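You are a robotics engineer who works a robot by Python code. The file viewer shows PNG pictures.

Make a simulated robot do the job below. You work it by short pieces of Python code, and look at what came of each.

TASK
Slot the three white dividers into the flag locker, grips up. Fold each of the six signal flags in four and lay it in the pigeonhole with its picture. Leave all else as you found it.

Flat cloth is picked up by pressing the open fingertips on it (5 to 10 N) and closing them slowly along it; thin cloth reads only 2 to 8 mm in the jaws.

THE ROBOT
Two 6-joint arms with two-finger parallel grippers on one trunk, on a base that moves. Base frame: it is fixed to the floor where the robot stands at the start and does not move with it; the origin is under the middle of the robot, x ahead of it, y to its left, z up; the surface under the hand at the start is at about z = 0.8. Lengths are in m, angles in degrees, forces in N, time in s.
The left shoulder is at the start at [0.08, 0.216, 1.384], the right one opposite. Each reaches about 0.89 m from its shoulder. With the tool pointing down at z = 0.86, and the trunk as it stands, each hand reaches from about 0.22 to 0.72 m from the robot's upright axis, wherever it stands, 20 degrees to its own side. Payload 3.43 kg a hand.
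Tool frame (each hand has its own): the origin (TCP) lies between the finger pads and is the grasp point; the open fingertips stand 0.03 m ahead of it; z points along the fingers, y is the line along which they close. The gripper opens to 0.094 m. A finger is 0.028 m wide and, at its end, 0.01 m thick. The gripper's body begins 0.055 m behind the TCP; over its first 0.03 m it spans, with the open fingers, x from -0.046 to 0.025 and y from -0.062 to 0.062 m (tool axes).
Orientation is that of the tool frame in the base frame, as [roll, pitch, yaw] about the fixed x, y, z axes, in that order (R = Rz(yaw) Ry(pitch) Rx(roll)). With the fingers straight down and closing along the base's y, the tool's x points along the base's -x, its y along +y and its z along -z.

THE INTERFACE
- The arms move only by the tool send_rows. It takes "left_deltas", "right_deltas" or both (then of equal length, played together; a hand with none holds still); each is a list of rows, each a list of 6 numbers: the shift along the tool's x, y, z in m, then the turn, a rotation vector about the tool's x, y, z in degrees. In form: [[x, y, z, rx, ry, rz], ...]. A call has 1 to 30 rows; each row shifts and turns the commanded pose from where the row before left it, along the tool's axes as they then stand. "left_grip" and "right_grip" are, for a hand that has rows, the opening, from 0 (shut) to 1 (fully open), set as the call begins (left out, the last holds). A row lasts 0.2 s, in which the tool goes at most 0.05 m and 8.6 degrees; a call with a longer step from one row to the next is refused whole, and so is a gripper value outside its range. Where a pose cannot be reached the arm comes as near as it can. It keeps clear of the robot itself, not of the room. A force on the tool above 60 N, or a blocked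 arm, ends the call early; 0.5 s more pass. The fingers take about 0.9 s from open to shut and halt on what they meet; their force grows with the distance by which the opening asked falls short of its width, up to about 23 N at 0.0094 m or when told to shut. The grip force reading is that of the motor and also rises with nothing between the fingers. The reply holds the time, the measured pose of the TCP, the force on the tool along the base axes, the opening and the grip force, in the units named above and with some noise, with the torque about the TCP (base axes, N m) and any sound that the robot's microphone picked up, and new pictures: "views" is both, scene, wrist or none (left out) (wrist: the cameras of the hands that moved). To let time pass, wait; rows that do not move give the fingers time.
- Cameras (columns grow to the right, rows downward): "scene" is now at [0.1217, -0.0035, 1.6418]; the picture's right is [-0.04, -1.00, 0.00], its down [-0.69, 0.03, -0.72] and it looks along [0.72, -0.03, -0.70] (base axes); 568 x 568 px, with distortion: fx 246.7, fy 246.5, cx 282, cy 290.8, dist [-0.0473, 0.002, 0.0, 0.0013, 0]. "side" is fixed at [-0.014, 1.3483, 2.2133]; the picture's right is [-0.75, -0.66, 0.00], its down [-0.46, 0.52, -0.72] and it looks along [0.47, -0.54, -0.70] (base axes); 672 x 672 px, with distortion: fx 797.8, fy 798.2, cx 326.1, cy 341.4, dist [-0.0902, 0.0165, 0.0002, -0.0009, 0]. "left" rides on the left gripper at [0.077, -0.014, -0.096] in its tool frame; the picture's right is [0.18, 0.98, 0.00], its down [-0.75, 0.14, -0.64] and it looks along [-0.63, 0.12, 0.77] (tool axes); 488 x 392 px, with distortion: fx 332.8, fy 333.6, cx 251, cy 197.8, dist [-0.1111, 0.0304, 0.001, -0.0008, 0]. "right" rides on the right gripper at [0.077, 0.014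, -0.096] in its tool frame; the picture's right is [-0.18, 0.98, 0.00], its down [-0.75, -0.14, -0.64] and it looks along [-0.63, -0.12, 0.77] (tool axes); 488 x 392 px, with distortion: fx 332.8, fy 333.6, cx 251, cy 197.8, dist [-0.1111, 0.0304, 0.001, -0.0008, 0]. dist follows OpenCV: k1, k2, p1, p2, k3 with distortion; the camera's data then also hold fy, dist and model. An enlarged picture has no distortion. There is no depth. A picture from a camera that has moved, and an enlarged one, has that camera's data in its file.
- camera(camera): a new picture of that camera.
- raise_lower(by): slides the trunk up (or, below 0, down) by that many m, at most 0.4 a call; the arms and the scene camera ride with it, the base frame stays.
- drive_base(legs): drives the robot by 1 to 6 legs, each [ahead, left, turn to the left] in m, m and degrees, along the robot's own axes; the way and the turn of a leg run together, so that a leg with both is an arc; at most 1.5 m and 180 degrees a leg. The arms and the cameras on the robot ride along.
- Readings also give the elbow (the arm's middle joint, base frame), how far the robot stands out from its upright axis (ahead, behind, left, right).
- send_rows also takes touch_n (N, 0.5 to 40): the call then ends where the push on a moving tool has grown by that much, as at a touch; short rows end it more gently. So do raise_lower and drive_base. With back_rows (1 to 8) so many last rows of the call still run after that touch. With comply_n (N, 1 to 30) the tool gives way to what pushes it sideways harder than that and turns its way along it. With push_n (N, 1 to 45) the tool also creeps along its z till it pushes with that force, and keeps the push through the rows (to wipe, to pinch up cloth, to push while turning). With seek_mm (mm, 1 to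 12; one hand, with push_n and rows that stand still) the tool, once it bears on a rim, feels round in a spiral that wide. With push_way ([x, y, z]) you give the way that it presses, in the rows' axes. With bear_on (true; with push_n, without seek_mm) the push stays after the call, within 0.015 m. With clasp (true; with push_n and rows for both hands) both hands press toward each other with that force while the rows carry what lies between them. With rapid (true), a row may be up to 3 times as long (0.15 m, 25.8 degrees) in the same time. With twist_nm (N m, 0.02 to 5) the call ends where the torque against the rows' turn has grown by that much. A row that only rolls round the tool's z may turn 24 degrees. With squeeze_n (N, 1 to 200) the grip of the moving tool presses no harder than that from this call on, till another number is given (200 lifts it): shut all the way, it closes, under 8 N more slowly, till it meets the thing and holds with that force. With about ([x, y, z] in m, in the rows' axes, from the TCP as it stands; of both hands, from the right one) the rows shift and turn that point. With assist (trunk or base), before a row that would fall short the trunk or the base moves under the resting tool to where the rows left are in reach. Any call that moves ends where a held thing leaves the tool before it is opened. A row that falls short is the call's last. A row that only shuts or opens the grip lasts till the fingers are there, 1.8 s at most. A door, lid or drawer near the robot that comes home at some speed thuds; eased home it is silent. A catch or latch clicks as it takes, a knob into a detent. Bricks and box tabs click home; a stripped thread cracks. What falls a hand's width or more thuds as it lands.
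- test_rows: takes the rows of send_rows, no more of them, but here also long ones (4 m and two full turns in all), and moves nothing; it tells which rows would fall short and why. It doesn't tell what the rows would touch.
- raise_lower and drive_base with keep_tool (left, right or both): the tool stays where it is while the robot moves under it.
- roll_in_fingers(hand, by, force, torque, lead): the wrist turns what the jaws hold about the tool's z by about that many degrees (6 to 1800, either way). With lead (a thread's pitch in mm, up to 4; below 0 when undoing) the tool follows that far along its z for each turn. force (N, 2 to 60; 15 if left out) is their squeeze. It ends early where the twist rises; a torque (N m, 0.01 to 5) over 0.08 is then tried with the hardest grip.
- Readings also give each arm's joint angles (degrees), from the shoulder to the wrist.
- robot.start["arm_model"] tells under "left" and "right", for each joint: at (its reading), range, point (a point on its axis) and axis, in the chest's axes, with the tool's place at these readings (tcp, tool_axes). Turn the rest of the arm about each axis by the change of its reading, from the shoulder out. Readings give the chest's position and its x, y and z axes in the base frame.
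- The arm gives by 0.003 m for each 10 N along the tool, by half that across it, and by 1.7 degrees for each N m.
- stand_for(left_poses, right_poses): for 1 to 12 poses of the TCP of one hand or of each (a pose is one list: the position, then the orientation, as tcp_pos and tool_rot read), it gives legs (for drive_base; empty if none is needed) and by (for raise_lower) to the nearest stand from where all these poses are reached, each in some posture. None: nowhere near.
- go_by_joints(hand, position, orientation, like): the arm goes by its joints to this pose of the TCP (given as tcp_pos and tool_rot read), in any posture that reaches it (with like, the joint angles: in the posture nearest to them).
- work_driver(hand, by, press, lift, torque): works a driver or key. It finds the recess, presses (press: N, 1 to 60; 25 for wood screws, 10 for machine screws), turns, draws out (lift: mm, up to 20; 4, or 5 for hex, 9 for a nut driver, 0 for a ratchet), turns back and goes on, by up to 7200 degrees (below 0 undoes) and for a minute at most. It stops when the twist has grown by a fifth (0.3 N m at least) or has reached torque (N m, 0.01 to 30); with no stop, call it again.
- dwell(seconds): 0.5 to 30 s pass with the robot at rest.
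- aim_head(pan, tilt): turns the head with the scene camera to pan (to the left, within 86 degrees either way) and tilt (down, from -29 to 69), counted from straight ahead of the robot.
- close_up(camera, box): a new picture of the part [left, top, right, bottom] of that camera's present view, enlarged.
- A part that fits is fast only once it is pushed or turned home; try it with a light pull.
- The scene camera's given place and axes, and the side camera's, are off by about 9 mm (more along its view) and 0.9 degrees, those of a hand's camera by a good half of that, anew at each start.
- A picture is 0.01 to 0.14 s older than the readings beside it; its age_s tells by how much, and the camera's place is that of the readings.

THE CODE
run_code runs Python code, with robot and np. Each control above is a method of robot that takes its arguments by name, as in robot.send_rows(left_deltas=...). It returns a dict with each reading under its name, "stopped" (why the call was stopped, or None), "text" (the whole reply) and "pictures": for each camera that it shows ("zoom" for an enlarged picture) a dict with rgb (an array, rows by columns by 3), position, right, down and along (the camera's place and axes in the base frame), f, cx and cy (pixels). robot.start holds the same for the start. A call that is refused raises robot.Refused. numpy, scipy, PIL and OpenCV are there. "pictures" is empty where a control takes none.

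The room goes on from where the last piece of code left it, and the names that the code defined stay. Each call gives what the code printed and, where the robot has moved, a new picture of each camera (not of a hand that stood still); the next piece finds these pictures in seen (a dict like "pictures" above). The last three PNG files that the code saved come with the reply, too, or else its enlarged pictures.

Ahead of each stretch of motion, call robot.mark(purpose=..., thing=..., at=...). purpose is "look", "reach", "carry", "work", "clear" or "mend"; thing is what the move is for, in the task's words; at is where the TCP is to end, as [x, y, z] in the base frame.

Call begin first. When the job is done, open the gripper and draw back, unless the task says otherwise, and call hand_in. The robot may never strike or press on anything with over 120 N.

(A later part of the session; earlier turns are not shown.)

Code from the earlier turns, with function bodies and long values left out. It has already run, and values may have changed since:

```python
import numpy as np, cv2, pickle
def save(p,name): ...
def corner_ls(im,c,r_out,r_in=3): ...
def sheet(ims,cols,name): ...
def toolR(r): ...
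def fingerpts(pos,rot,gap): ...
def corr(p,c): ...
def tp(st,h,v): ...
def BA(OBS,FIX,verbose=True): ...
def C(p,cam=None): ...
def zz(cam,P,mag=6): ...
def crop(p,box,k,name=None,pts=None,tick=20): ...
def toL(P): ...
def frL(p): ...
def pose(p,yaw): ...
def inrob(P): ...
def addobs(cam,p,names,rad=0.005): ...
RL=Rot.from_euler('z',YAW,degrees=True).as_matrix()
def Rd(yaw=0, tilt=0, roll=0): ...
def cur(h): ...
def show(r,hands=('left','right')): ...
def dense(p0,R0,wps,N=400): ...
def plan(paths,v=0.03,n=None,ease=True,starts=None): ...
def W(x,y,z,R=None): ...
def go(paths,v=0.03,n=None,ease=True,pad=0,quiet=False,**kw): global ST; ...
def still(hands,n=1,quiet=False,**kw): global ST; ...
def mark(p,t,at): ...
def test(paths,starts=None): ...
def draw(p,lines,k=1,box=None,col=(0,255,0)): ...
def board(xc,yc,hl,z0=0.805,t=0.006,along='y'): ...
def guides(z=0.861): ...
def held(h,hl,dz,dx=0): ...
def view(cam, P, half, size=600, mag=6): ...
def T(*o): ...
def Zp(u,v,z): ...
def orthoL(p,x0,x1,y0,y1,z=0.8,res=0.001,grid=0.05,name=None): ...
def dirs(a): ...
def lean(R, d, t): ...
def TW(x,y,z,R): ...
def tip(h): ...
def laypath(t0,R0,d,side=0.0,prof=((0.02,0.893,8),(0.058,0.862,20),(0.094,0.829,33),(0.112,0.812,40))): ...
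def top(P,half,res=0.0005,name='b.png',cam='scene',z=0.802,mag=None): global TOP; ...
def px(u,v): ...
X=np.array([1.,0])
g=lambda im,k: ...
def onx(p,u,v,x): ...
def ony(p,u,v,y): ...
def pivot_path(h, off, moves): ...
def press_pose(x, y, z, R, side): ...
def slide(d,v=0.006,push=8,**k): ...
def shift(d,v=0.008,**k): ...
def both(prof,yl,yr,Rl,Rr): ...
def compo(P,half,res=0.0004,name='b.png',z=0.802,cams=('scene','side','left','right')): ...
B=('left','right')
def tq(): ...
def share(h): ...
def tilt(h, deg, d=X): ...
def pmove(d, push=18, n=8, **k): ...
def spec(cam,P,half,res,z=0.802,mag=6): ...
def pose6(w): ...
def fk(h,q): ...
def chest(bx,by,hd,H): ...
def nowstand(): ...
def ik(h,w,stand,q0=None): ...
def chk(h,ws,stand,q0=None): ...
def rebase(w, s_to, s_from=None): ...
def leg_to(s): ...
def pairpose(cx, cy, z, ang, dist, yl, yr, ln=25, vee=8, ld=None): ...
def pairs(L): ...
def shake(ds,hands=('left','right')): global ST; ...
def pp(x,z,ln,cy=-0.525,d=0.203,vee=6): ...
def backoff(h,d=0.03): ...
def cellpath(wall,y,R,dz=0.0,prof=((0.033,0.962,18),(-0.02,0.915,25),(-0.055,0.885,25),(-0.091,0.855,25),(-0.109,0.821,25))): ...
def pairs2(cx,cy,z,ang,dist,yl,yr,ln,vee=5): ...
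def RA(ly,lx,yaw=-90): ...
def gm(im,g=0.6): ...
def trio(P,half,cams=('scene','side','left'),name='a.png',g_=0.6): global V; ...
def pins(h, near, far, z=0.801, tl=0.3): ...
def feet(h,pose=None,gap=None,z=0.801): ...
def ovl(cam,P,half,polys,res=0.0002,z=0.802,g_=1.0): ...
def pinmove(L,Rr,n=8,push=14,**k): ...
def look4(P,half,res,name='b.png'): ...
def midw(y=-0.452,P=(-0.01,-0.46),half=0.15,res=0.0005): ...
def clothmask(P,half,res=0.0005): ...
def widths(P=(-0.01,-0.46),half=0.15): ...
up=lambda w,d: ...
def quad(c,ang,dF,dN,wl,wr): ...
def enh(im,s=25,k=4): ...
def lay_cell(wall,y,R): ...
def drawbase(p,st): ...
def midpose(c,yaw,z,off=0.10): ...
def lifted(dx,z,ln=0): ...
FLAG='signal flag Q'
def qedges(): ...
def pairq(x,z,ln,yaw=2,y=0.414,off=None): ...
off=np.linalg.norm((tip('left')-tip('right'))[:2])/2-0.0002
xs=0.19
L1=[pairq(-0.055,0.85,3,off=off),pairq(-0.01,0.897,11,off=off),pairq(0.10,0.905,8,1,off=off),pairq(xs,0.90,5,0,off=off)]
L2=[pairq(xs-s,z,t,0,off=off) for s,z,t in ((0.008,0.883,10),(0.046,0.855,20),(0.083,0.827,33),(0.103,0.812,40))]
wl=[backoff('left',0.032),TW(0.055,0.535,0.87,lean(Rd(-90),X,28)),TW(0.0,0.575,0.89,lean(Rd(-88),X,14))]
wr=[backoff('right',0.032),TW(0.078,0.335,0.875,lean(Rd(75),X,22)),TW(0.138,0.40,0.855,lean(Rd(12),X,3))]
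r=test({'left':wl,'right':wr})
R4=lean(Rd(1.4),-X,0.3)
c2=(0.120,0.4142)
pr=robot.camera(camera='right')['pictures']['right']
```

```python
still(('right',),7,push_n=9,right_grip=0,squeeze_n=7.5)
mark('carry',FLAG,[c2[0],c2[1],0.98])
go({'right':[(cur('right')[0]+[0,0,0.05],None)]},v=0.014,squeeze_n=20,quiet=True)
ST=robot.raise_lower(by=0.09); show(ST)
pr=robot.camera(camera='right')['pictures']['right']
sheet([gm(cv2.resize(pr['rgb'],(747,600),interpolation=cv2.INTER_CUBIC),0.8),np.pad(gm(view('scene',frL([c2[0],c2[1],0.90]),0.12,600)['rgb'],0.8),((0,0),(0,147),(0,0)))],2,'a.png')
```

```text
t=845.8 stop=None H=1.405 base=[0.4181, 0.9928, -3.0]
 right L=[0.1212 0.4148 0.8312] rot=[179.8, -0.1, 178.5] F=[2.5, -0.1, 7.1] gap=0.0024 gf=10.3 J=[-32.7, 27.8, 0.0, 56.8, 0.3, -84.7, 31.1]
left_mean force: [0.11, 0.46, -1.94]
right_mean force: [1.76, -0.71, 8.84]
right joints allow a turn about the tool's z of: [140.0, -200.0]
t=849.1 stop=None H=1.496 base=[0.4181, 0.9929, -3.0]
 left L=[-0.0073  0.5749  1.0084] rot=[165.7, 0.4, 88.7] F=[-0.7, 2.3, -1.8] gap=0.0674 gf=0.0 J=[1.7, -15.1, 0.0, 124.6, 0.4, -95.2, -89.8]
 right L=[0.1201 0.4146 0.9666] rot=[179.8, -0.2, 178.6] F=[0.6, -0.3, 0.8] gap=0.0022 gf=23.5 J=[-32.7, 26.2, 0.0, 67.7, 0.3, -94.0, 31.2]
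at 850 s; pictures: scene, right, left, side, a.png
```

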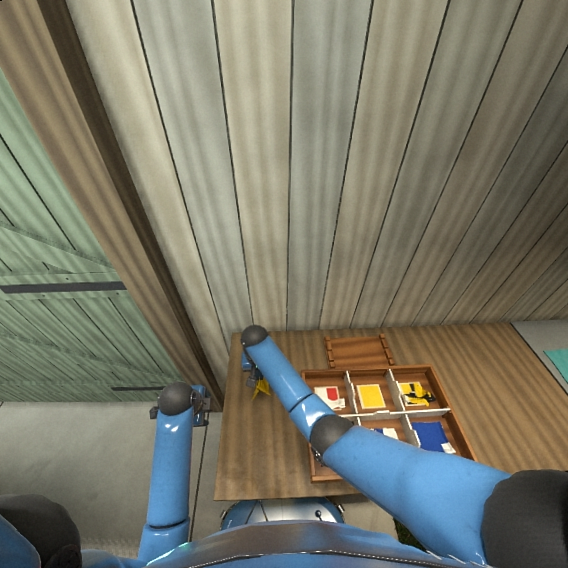

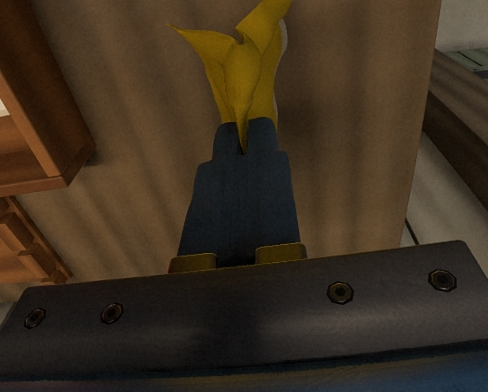

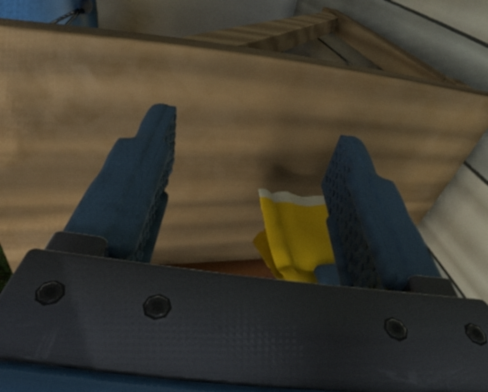

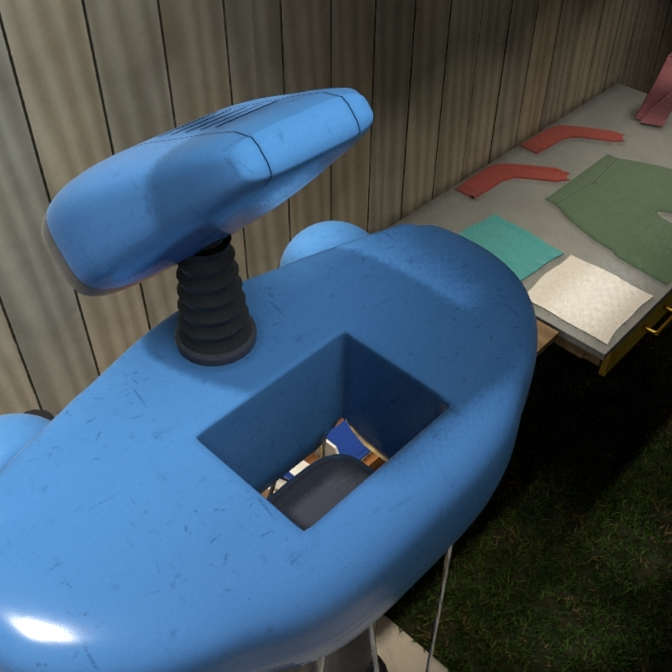

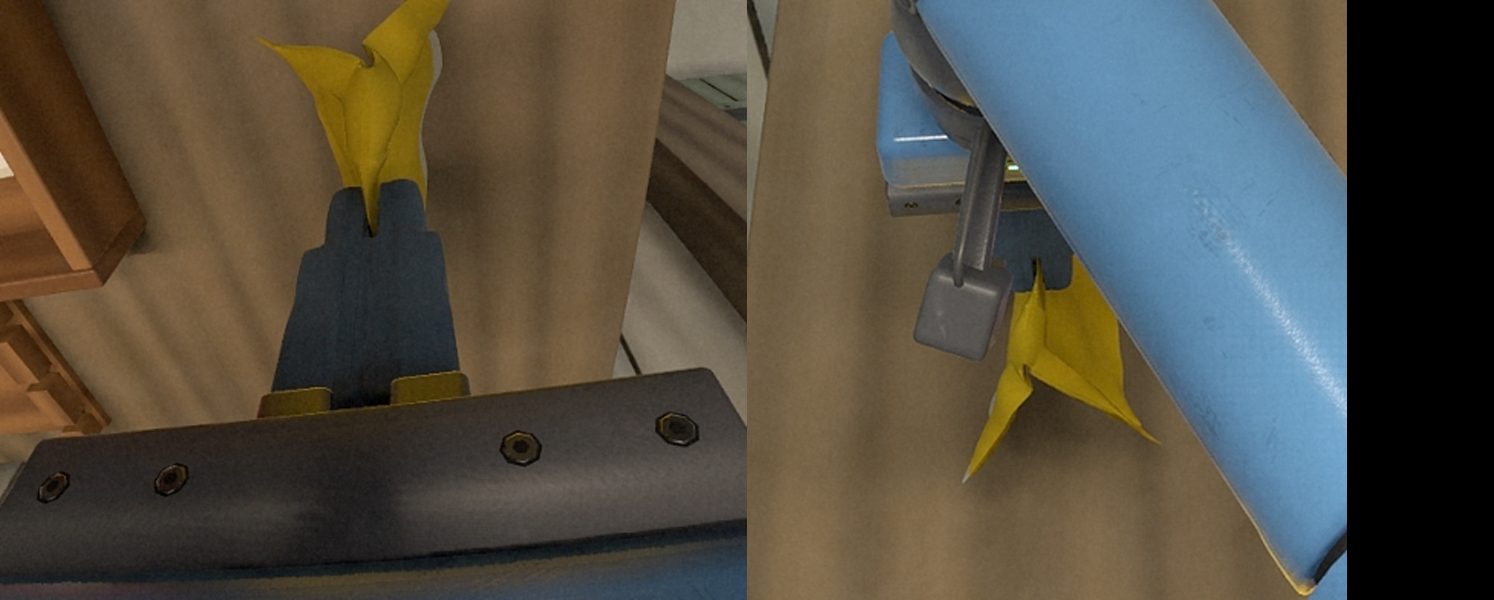

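```python
prof=((0.063,0.957,15),(0.023,0.932,21),(-0.02,0.916,24),(-0.055,0.893,25),(-0.085,0.868,25),(-0.098,0.848,25),(-0.101,0.834,25))
cl=[TW(0.166+s,0.0,z,lean(Rd(90),X,t)) for s,z,t in prof]
way=[TW(0.15,0.31,0.975,lean(Rd(25),X,6)),TW(0.215,0.12,0.985,lean(Rd(72),X,13))]
r=test({'right':way+cl})
if r['text'].startswith('every'):
    mark('carry',FLAG,toL(cl[-1][0]))
    go({'right':way+cl[:2]},v=0.03)
    pr=robot.camera(camera='right')['pictures']['right']
    sheet([gm(cv2.resize(pr['rgb'],(747,600),interpolation=cv2.INTER_CUBIC),0.8),np.pad(gm(view('scene',frL([0.15,0.0,0.87]),0.15,600)['rgb'],0.8),((0,0),(0,147),(0,0)))],2,'a.png')
```

```text
every row is in reach
t=857.3 stop=None H=1.496 base=[0.4181, 0.9929, -3.0]
 right L=[ 0.1776 -0.0002  0.9603] rot=[-158.9, -0.2, -93.2] F=[2.6, -2.4, -1.2] gap=0.0022 gf=22.9 J=[18.1, 12.6, 0.0, 84.3, 6.3, -76.8, -108.3]
right joints allow a turn about the tool's z of: [280.0, -60.0]
at 858 s; pictures: scene, right, side, a.png
```

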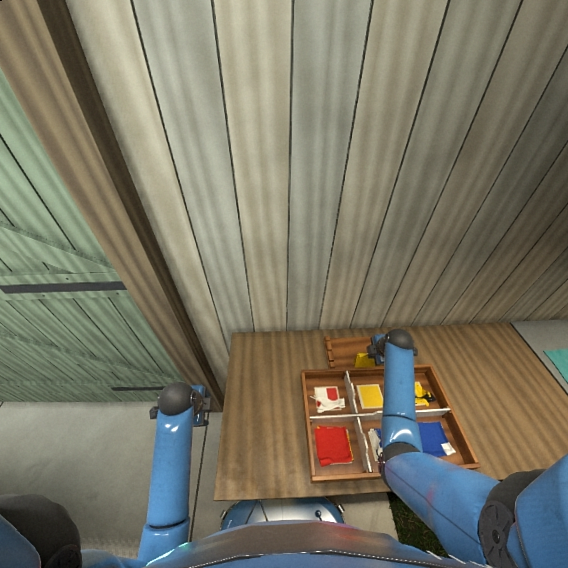

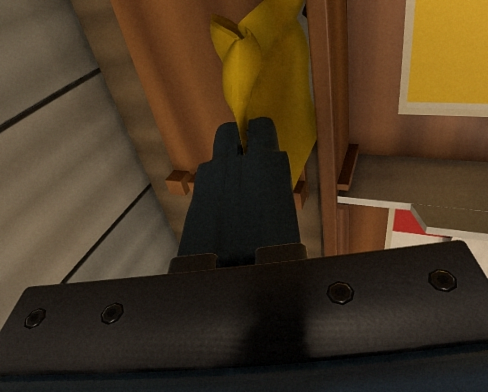

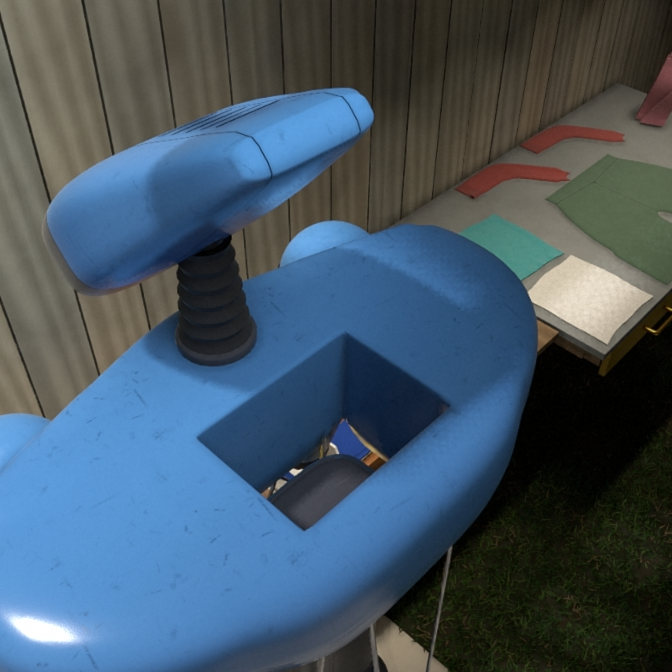

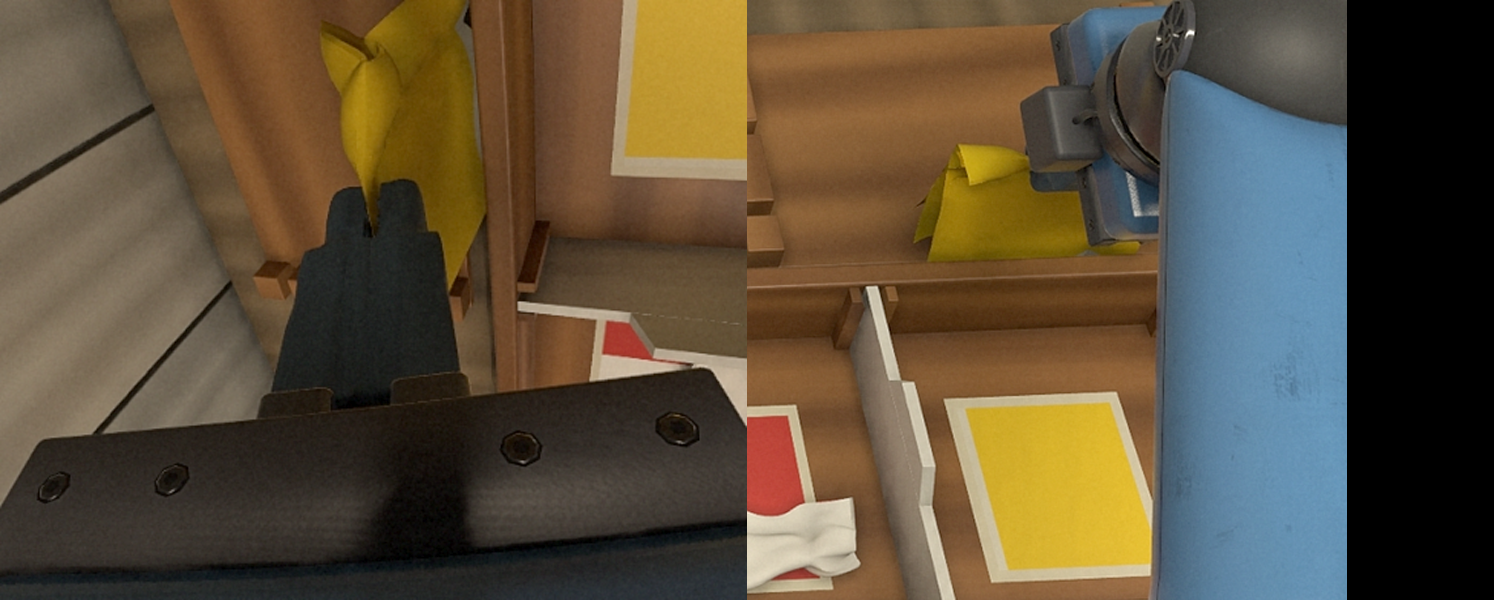

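```python
go({'right':cl[2:]},v=0.015)
pr=robot.camera(camera='right')['pictures']['right']
sheet([gm(cv2.resize(pr['rgb'],(747,600),interpolation=cv2.INTER_CUBIC),0.8),np.pad(gm(view('scene',frL([0.085,0.0,0.84]),0.12,600)['rgb'],0.8),((0,0),(0,147),(0,0)))],2,'a.png')
```

```text
t=864.0 stop=None H=1.496 base=[0.4181, 0.9929, -3.0]
 right L=[0.0518 0.0005 0.8612] rot=[-155.2, 0.2, -93.4] F=[2.4, 0.1, 1.0] gap=0.0022 gf=23.1 J=[26.3, -6.1, 0.0, 87.5, 12.5, -59.5, -120.1]
right joints allow a turn about the tool's z of: [290.0, -50.0]
at 864 s; pictures: scene, right, side, a.png
```

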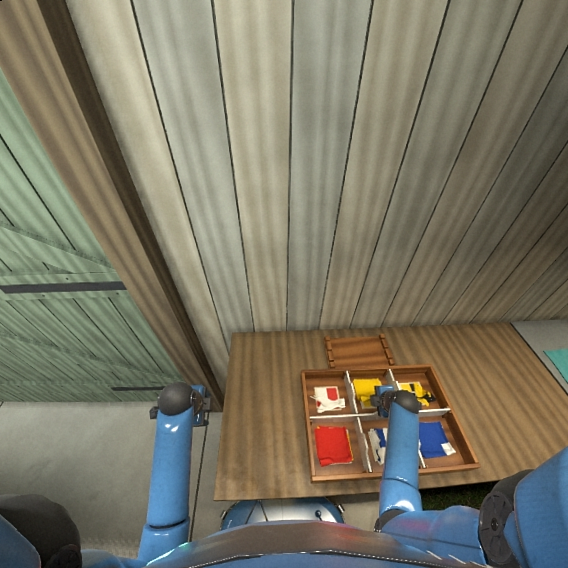

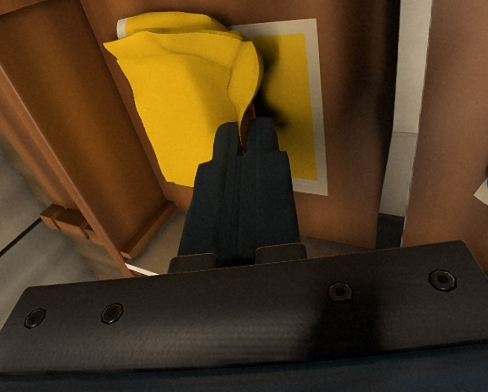

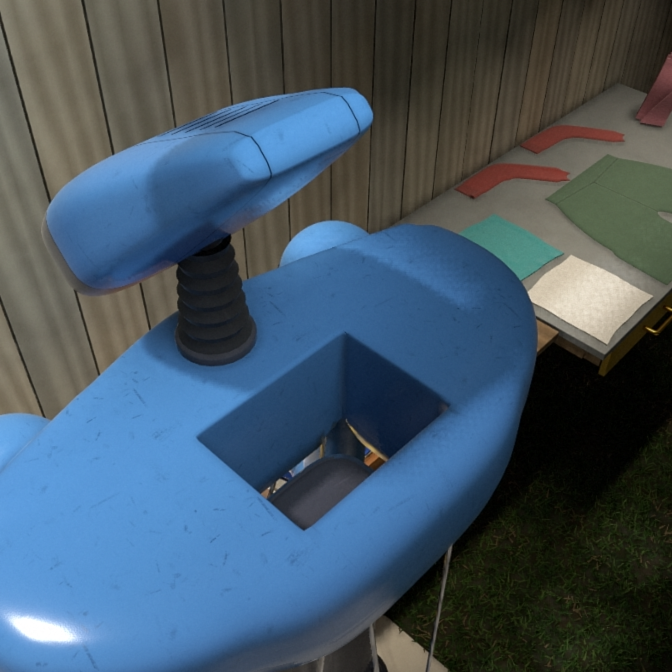

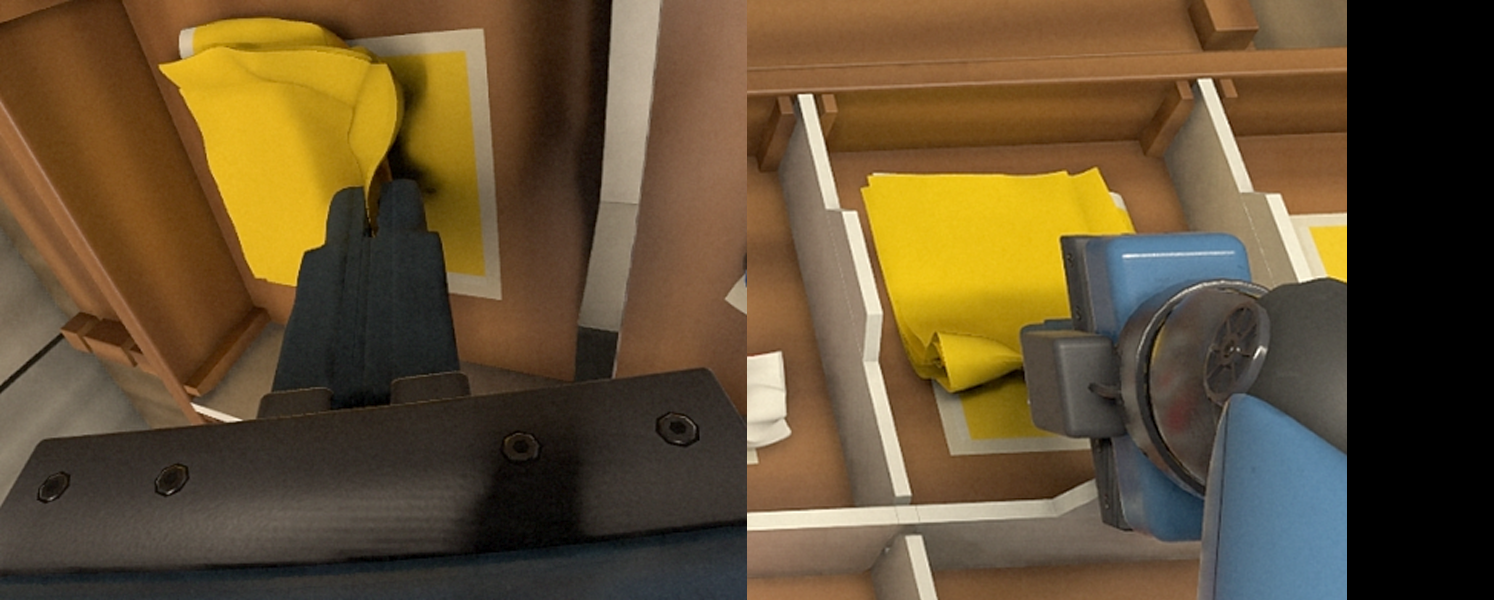

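```python
mark('clear',FLAG,[0.0,0.30,0.98])
still(('right',),2,right_grip=0.15,quiet=True)
b=backoff('right',0.035)
wr=[b,(b[0]+RL@np.array([0.0,0.0,0.045]),lean(Rd(90),X,20)),TW(0.03,0.16,0.95,lean(Rd(90),X,14)),TW(0.02,0.37,0.95,lean(Rd(90),X,10))]
r=test({'right':wr})
if r['text'].startswith('every'):
    go({'right':wr[:2]},v=0.02,quiet=True)
    go({'right':wr[2:]},v=0.035,right_grip=0.7)
    z2=view('scene',frL([0.0,0.0,0.815]),0.29,1100,mag=3); save(gm(z2['rgb'],0.8),'a.png')
```

```text
every row is in reach
t=869.8 stop=None H=1.496 base=[0.4181, 0.9929, -3.0]
 right L=[0.0137 0.3701 0.9782] rot=[-169.8, -0.3, -93.0] F=[1.4, -2.5, 0.3] gap=0.0654 gf=0.1 J=[-39.2, 2.9, 0.0, 101.8, -6.7, -96.9, -52.1]
right joints allow a turn about the tool's z of: [220.0, -120.0]
at 870 s; pictures: scene, right, side, a.png
```

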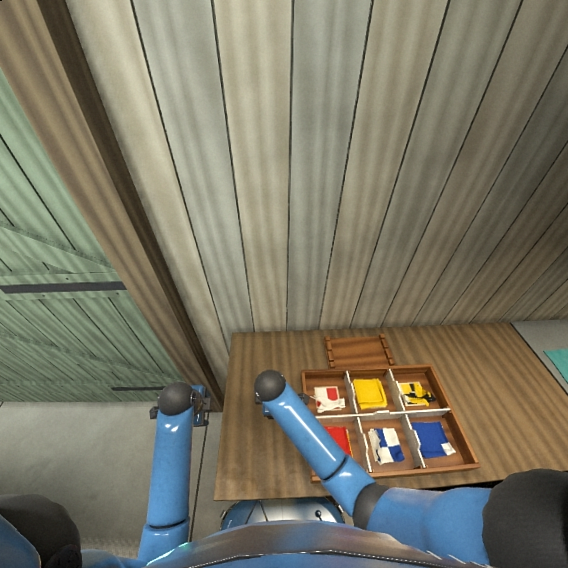

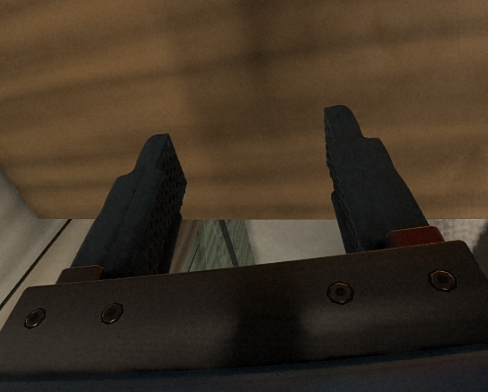

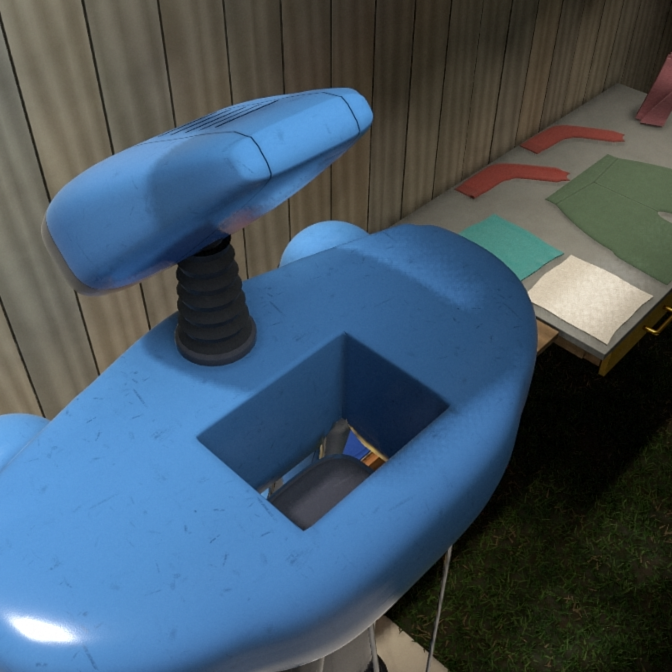

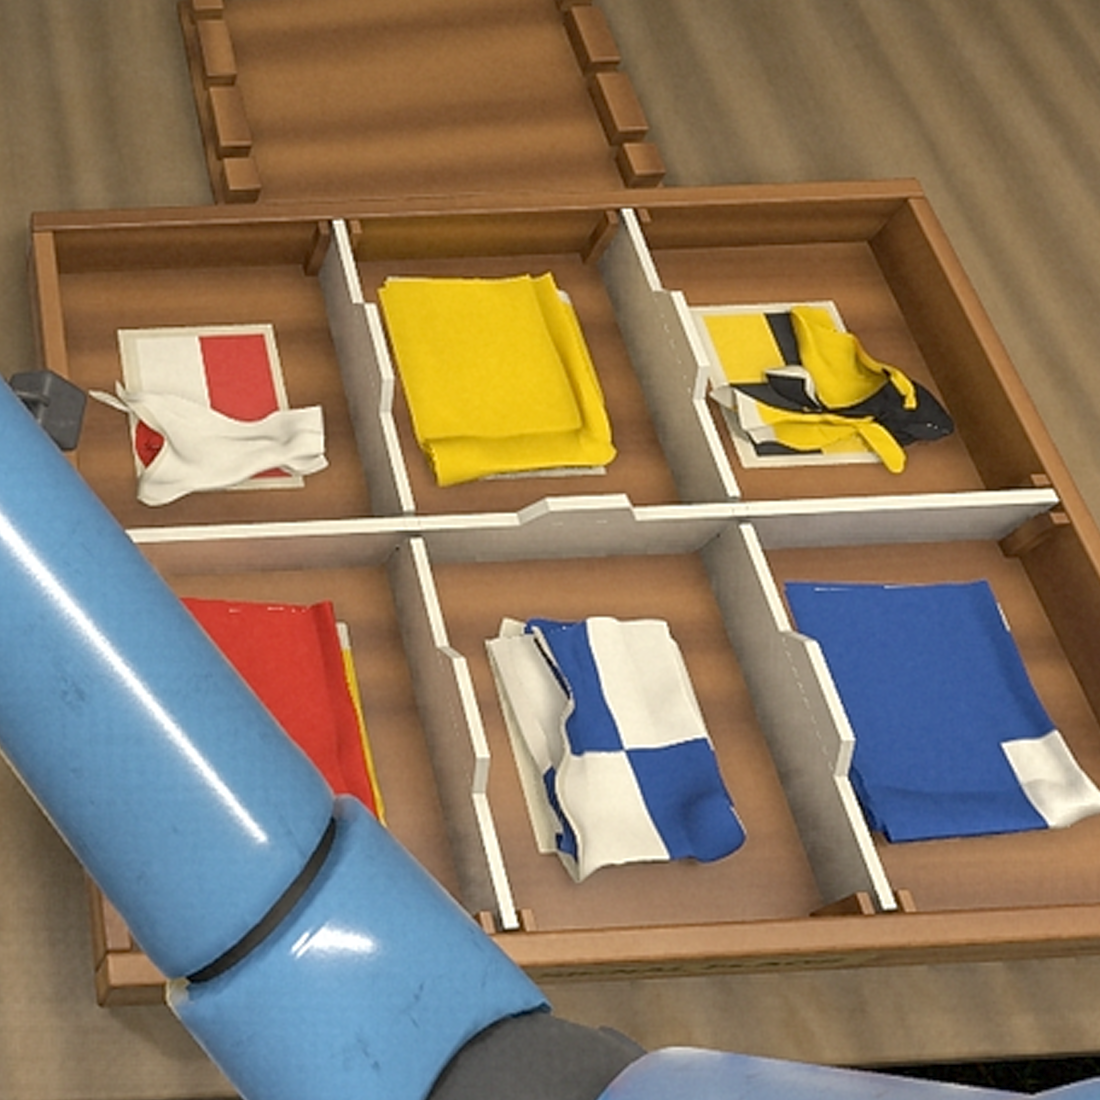

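```python
a=gm(ovl('scene',(0.085,0.1675),0.09,[],0.00025,z=0.813),0.8); b=gm(ovl('scene',(0.085,-0.1675),0.09,[],0.00025,z=0.813),0.6)
sheet([a,b],2,'a.png')
```

```text
at 870 s; pictures: a.png
```

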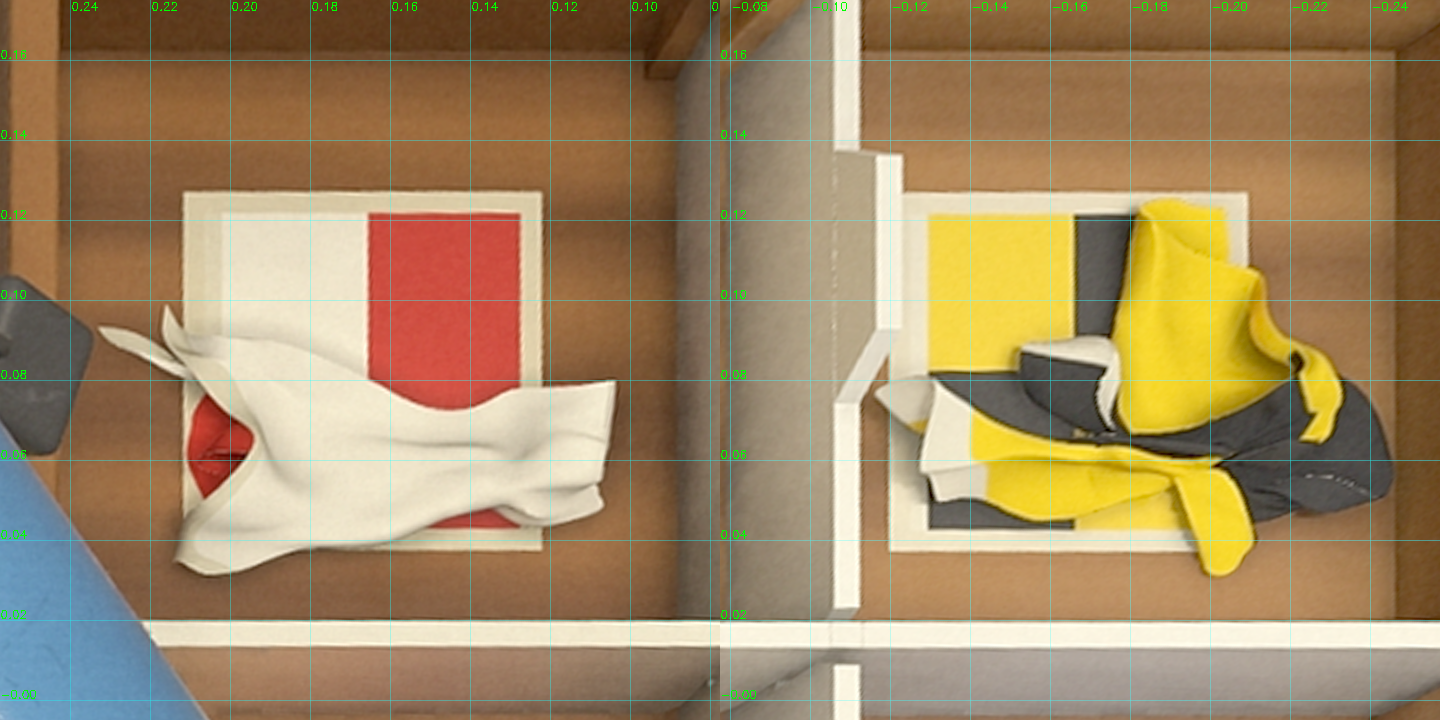

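```python
a=ovl('scene',(0,0),0.3,[],0.0006,z=0.812)
save(a,'a.png')
p=robot.camera(camera='scene')['pictures']['scene']; save(p,'b.png')
sheet([ovl('scene',(0.0845,0.1675),0.11,[],0.0004,z=0.812),ovl('scene',(0.0845,-0.1675),0.11,[],0.0004,z=0.812)],2,'c.png')
print(nowstand() if callable(nowstand) else nowstand)
```

```text
(np.float64(-0.39052455240436157), np.float64(0.35086394970935136), np.float64(0.11575751994506156), np.float64(1.4954999999999998))
at 870 s; pictures: a.png, b.png, c.png
```

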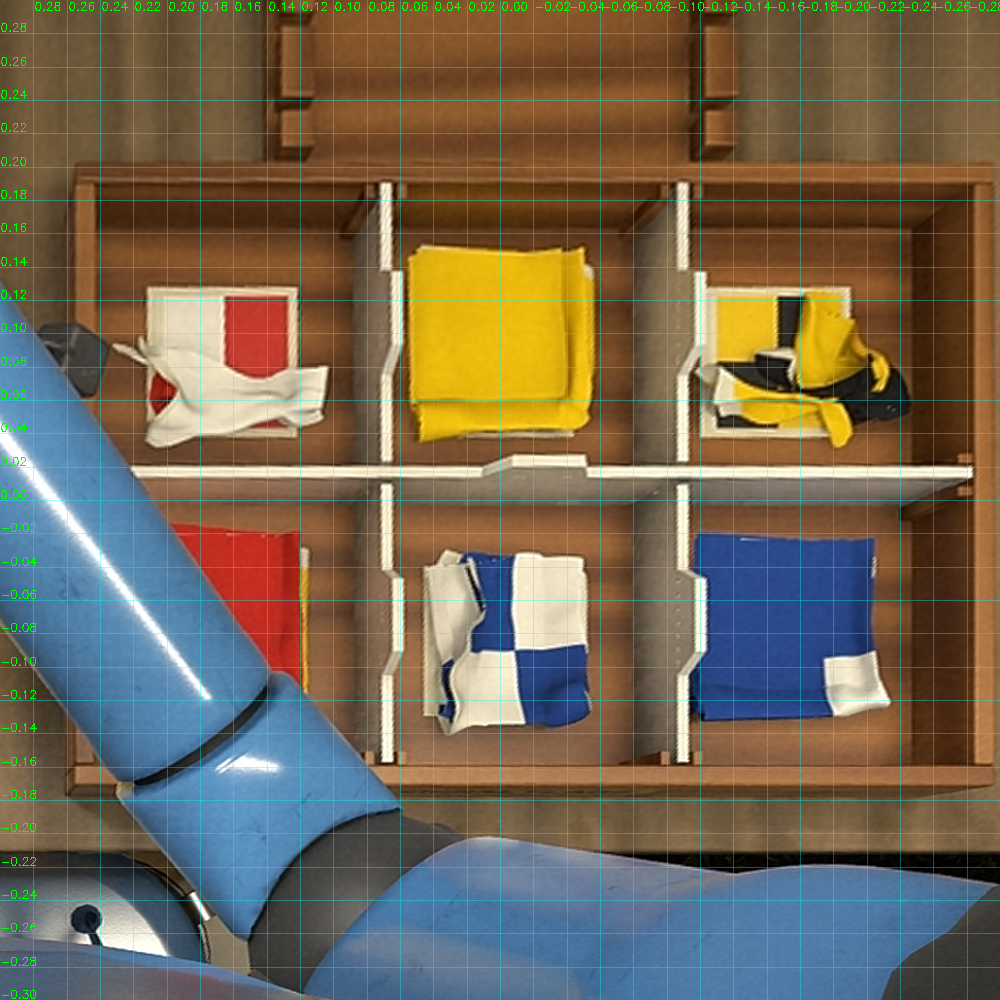

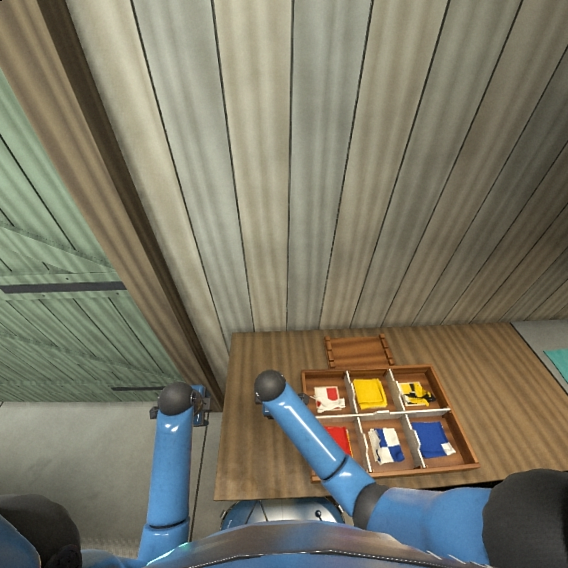

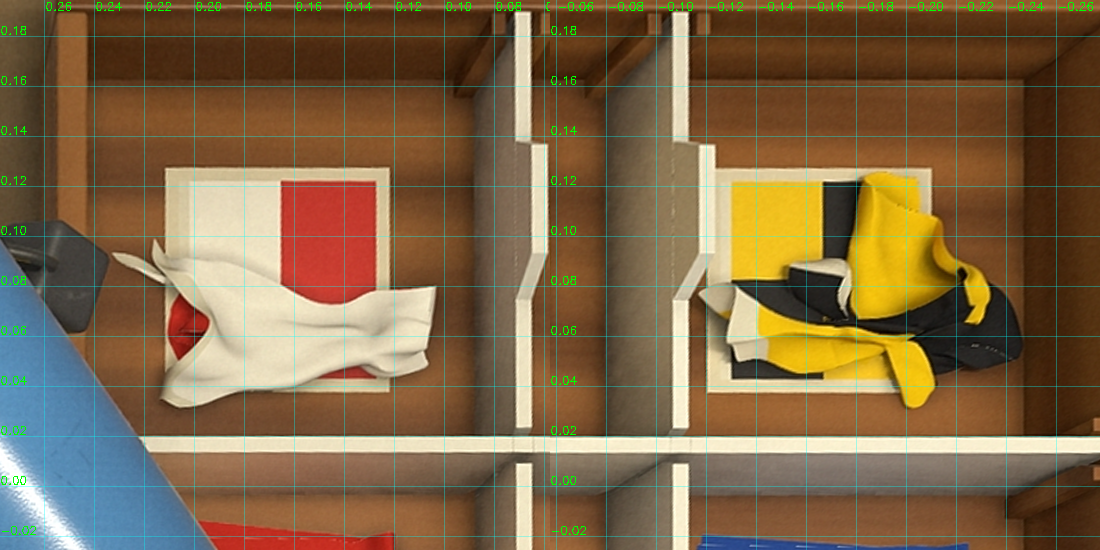

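```python
FLAG='signal flag L (yellow-black)'
S3=(-0.388,-0.44,0,1.496)
lg=leg_to(S3); print(lg)
mark('mend',FLAG,[-0.005,-0.215,1.008])
ST=robot.drive_base(legs=[[float(x) for x in lg]]); show(ST); print(nowstand())
trio([0.07,-0.18,0.815],0.085)
```

```text
[0.0009267264712994622, -0.7908674361059286, -0.11575751994506156]
t=874.7 stop=None H=1.496 base=[0.3746, 0.205, -3.5]
 left L=[-0.0068 -0.221   1.0086] rot=[165.7, 0.5, 88.3] F=[0.8, 1.4, -2.2] gap=0.0674 gf=0.1 J=[1.6, -15.1, 0.0, 124.7, 0.4, -95.3, -89.7]
 right L=[ 0.013  -0.4261  0.9784] rot=[-170.2, -0.2, -93.3] F=[2.1, -1.0, -1.8] gap=0.0654 gf=0.1 J=[-39.0, 3.0, 0.0, 101.8, -6.3, -97.1, -52.4]
(np.float64(-0.3911826969208828), np.float64(-0.44104245059676767), np.float64(-0.38424248005493844), np.float64(1.4954999999999998))
at 875 s; pictures: scene, right, left, side, a.png
```

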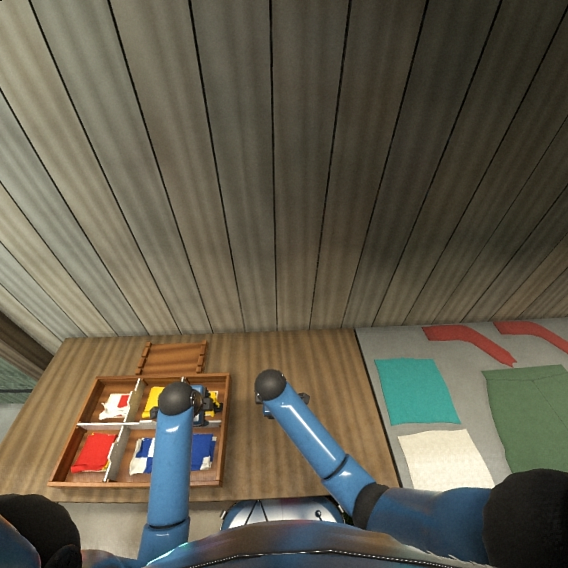

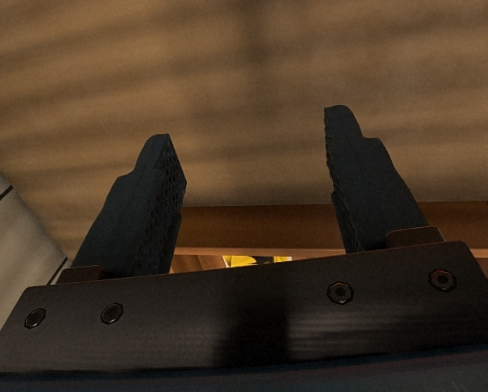

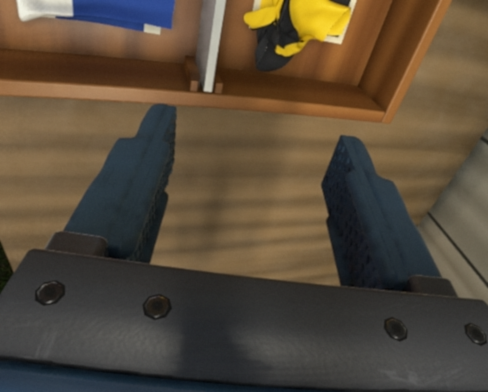

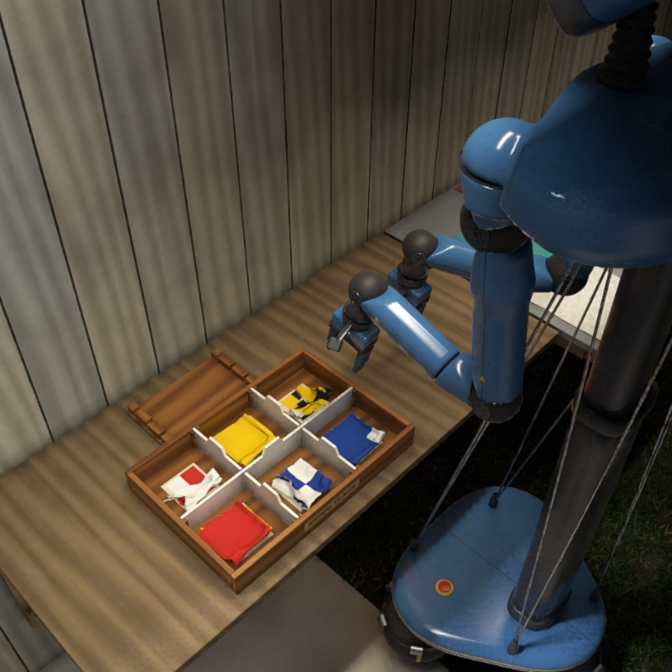

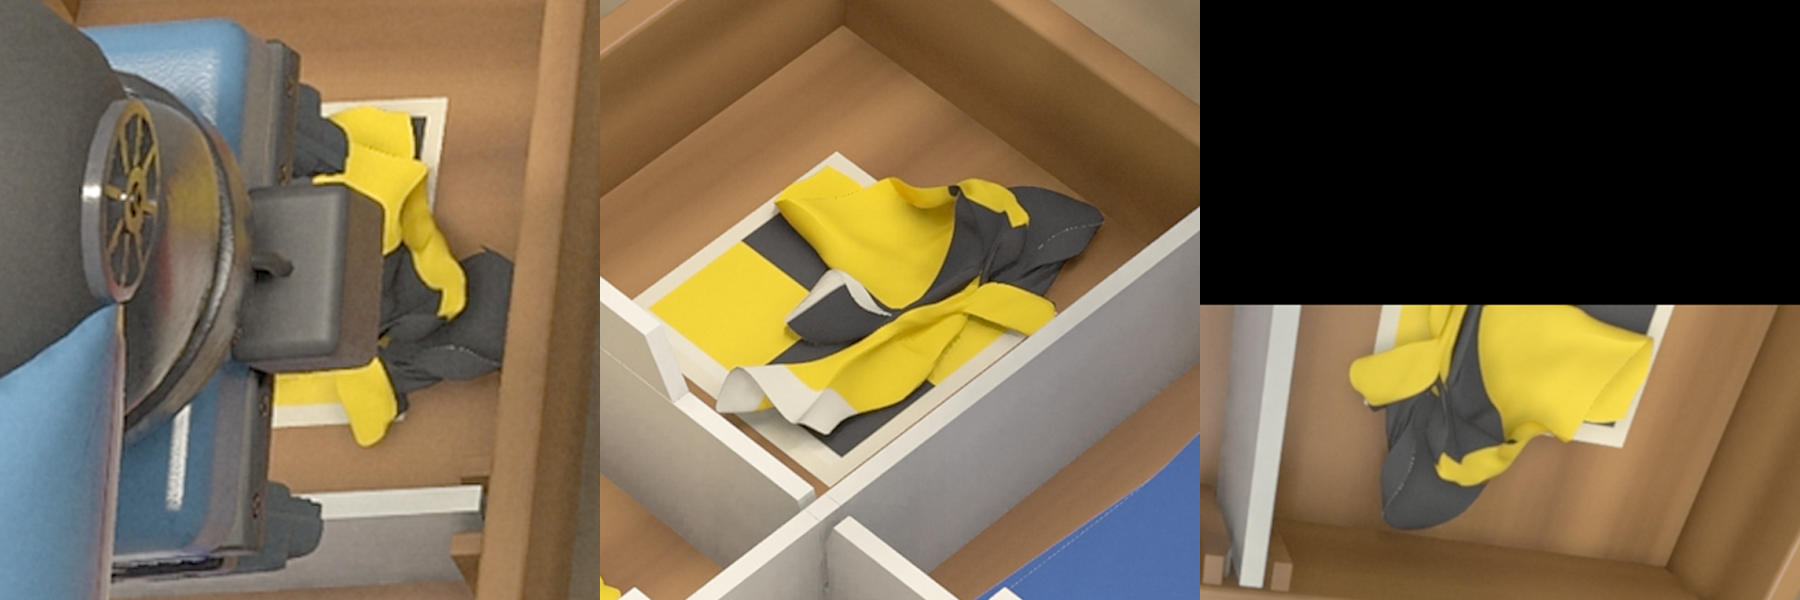

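```python
a=view('side',frL([0.07,-0.18,0.815]),0.075,900,6); b=view('side',frL([0.06,0.165,0.815]),0.075,900,6)
sheet([gm(a['rgb'],0.7),gm(b['rgb'],1.6)],2,'a.png')
c=view('scene',frL([0.06,0.165,0.815]),0.08,900,6); d=view('side',frL([-0.085,0.0,0.815]),0.085,900,6)
sheet([gm(c['rgb'],1.6),gm(d['rgb'],1.0)],2,'b.png')
```

```text
at 875 s; pictures: a.png, b.png
```

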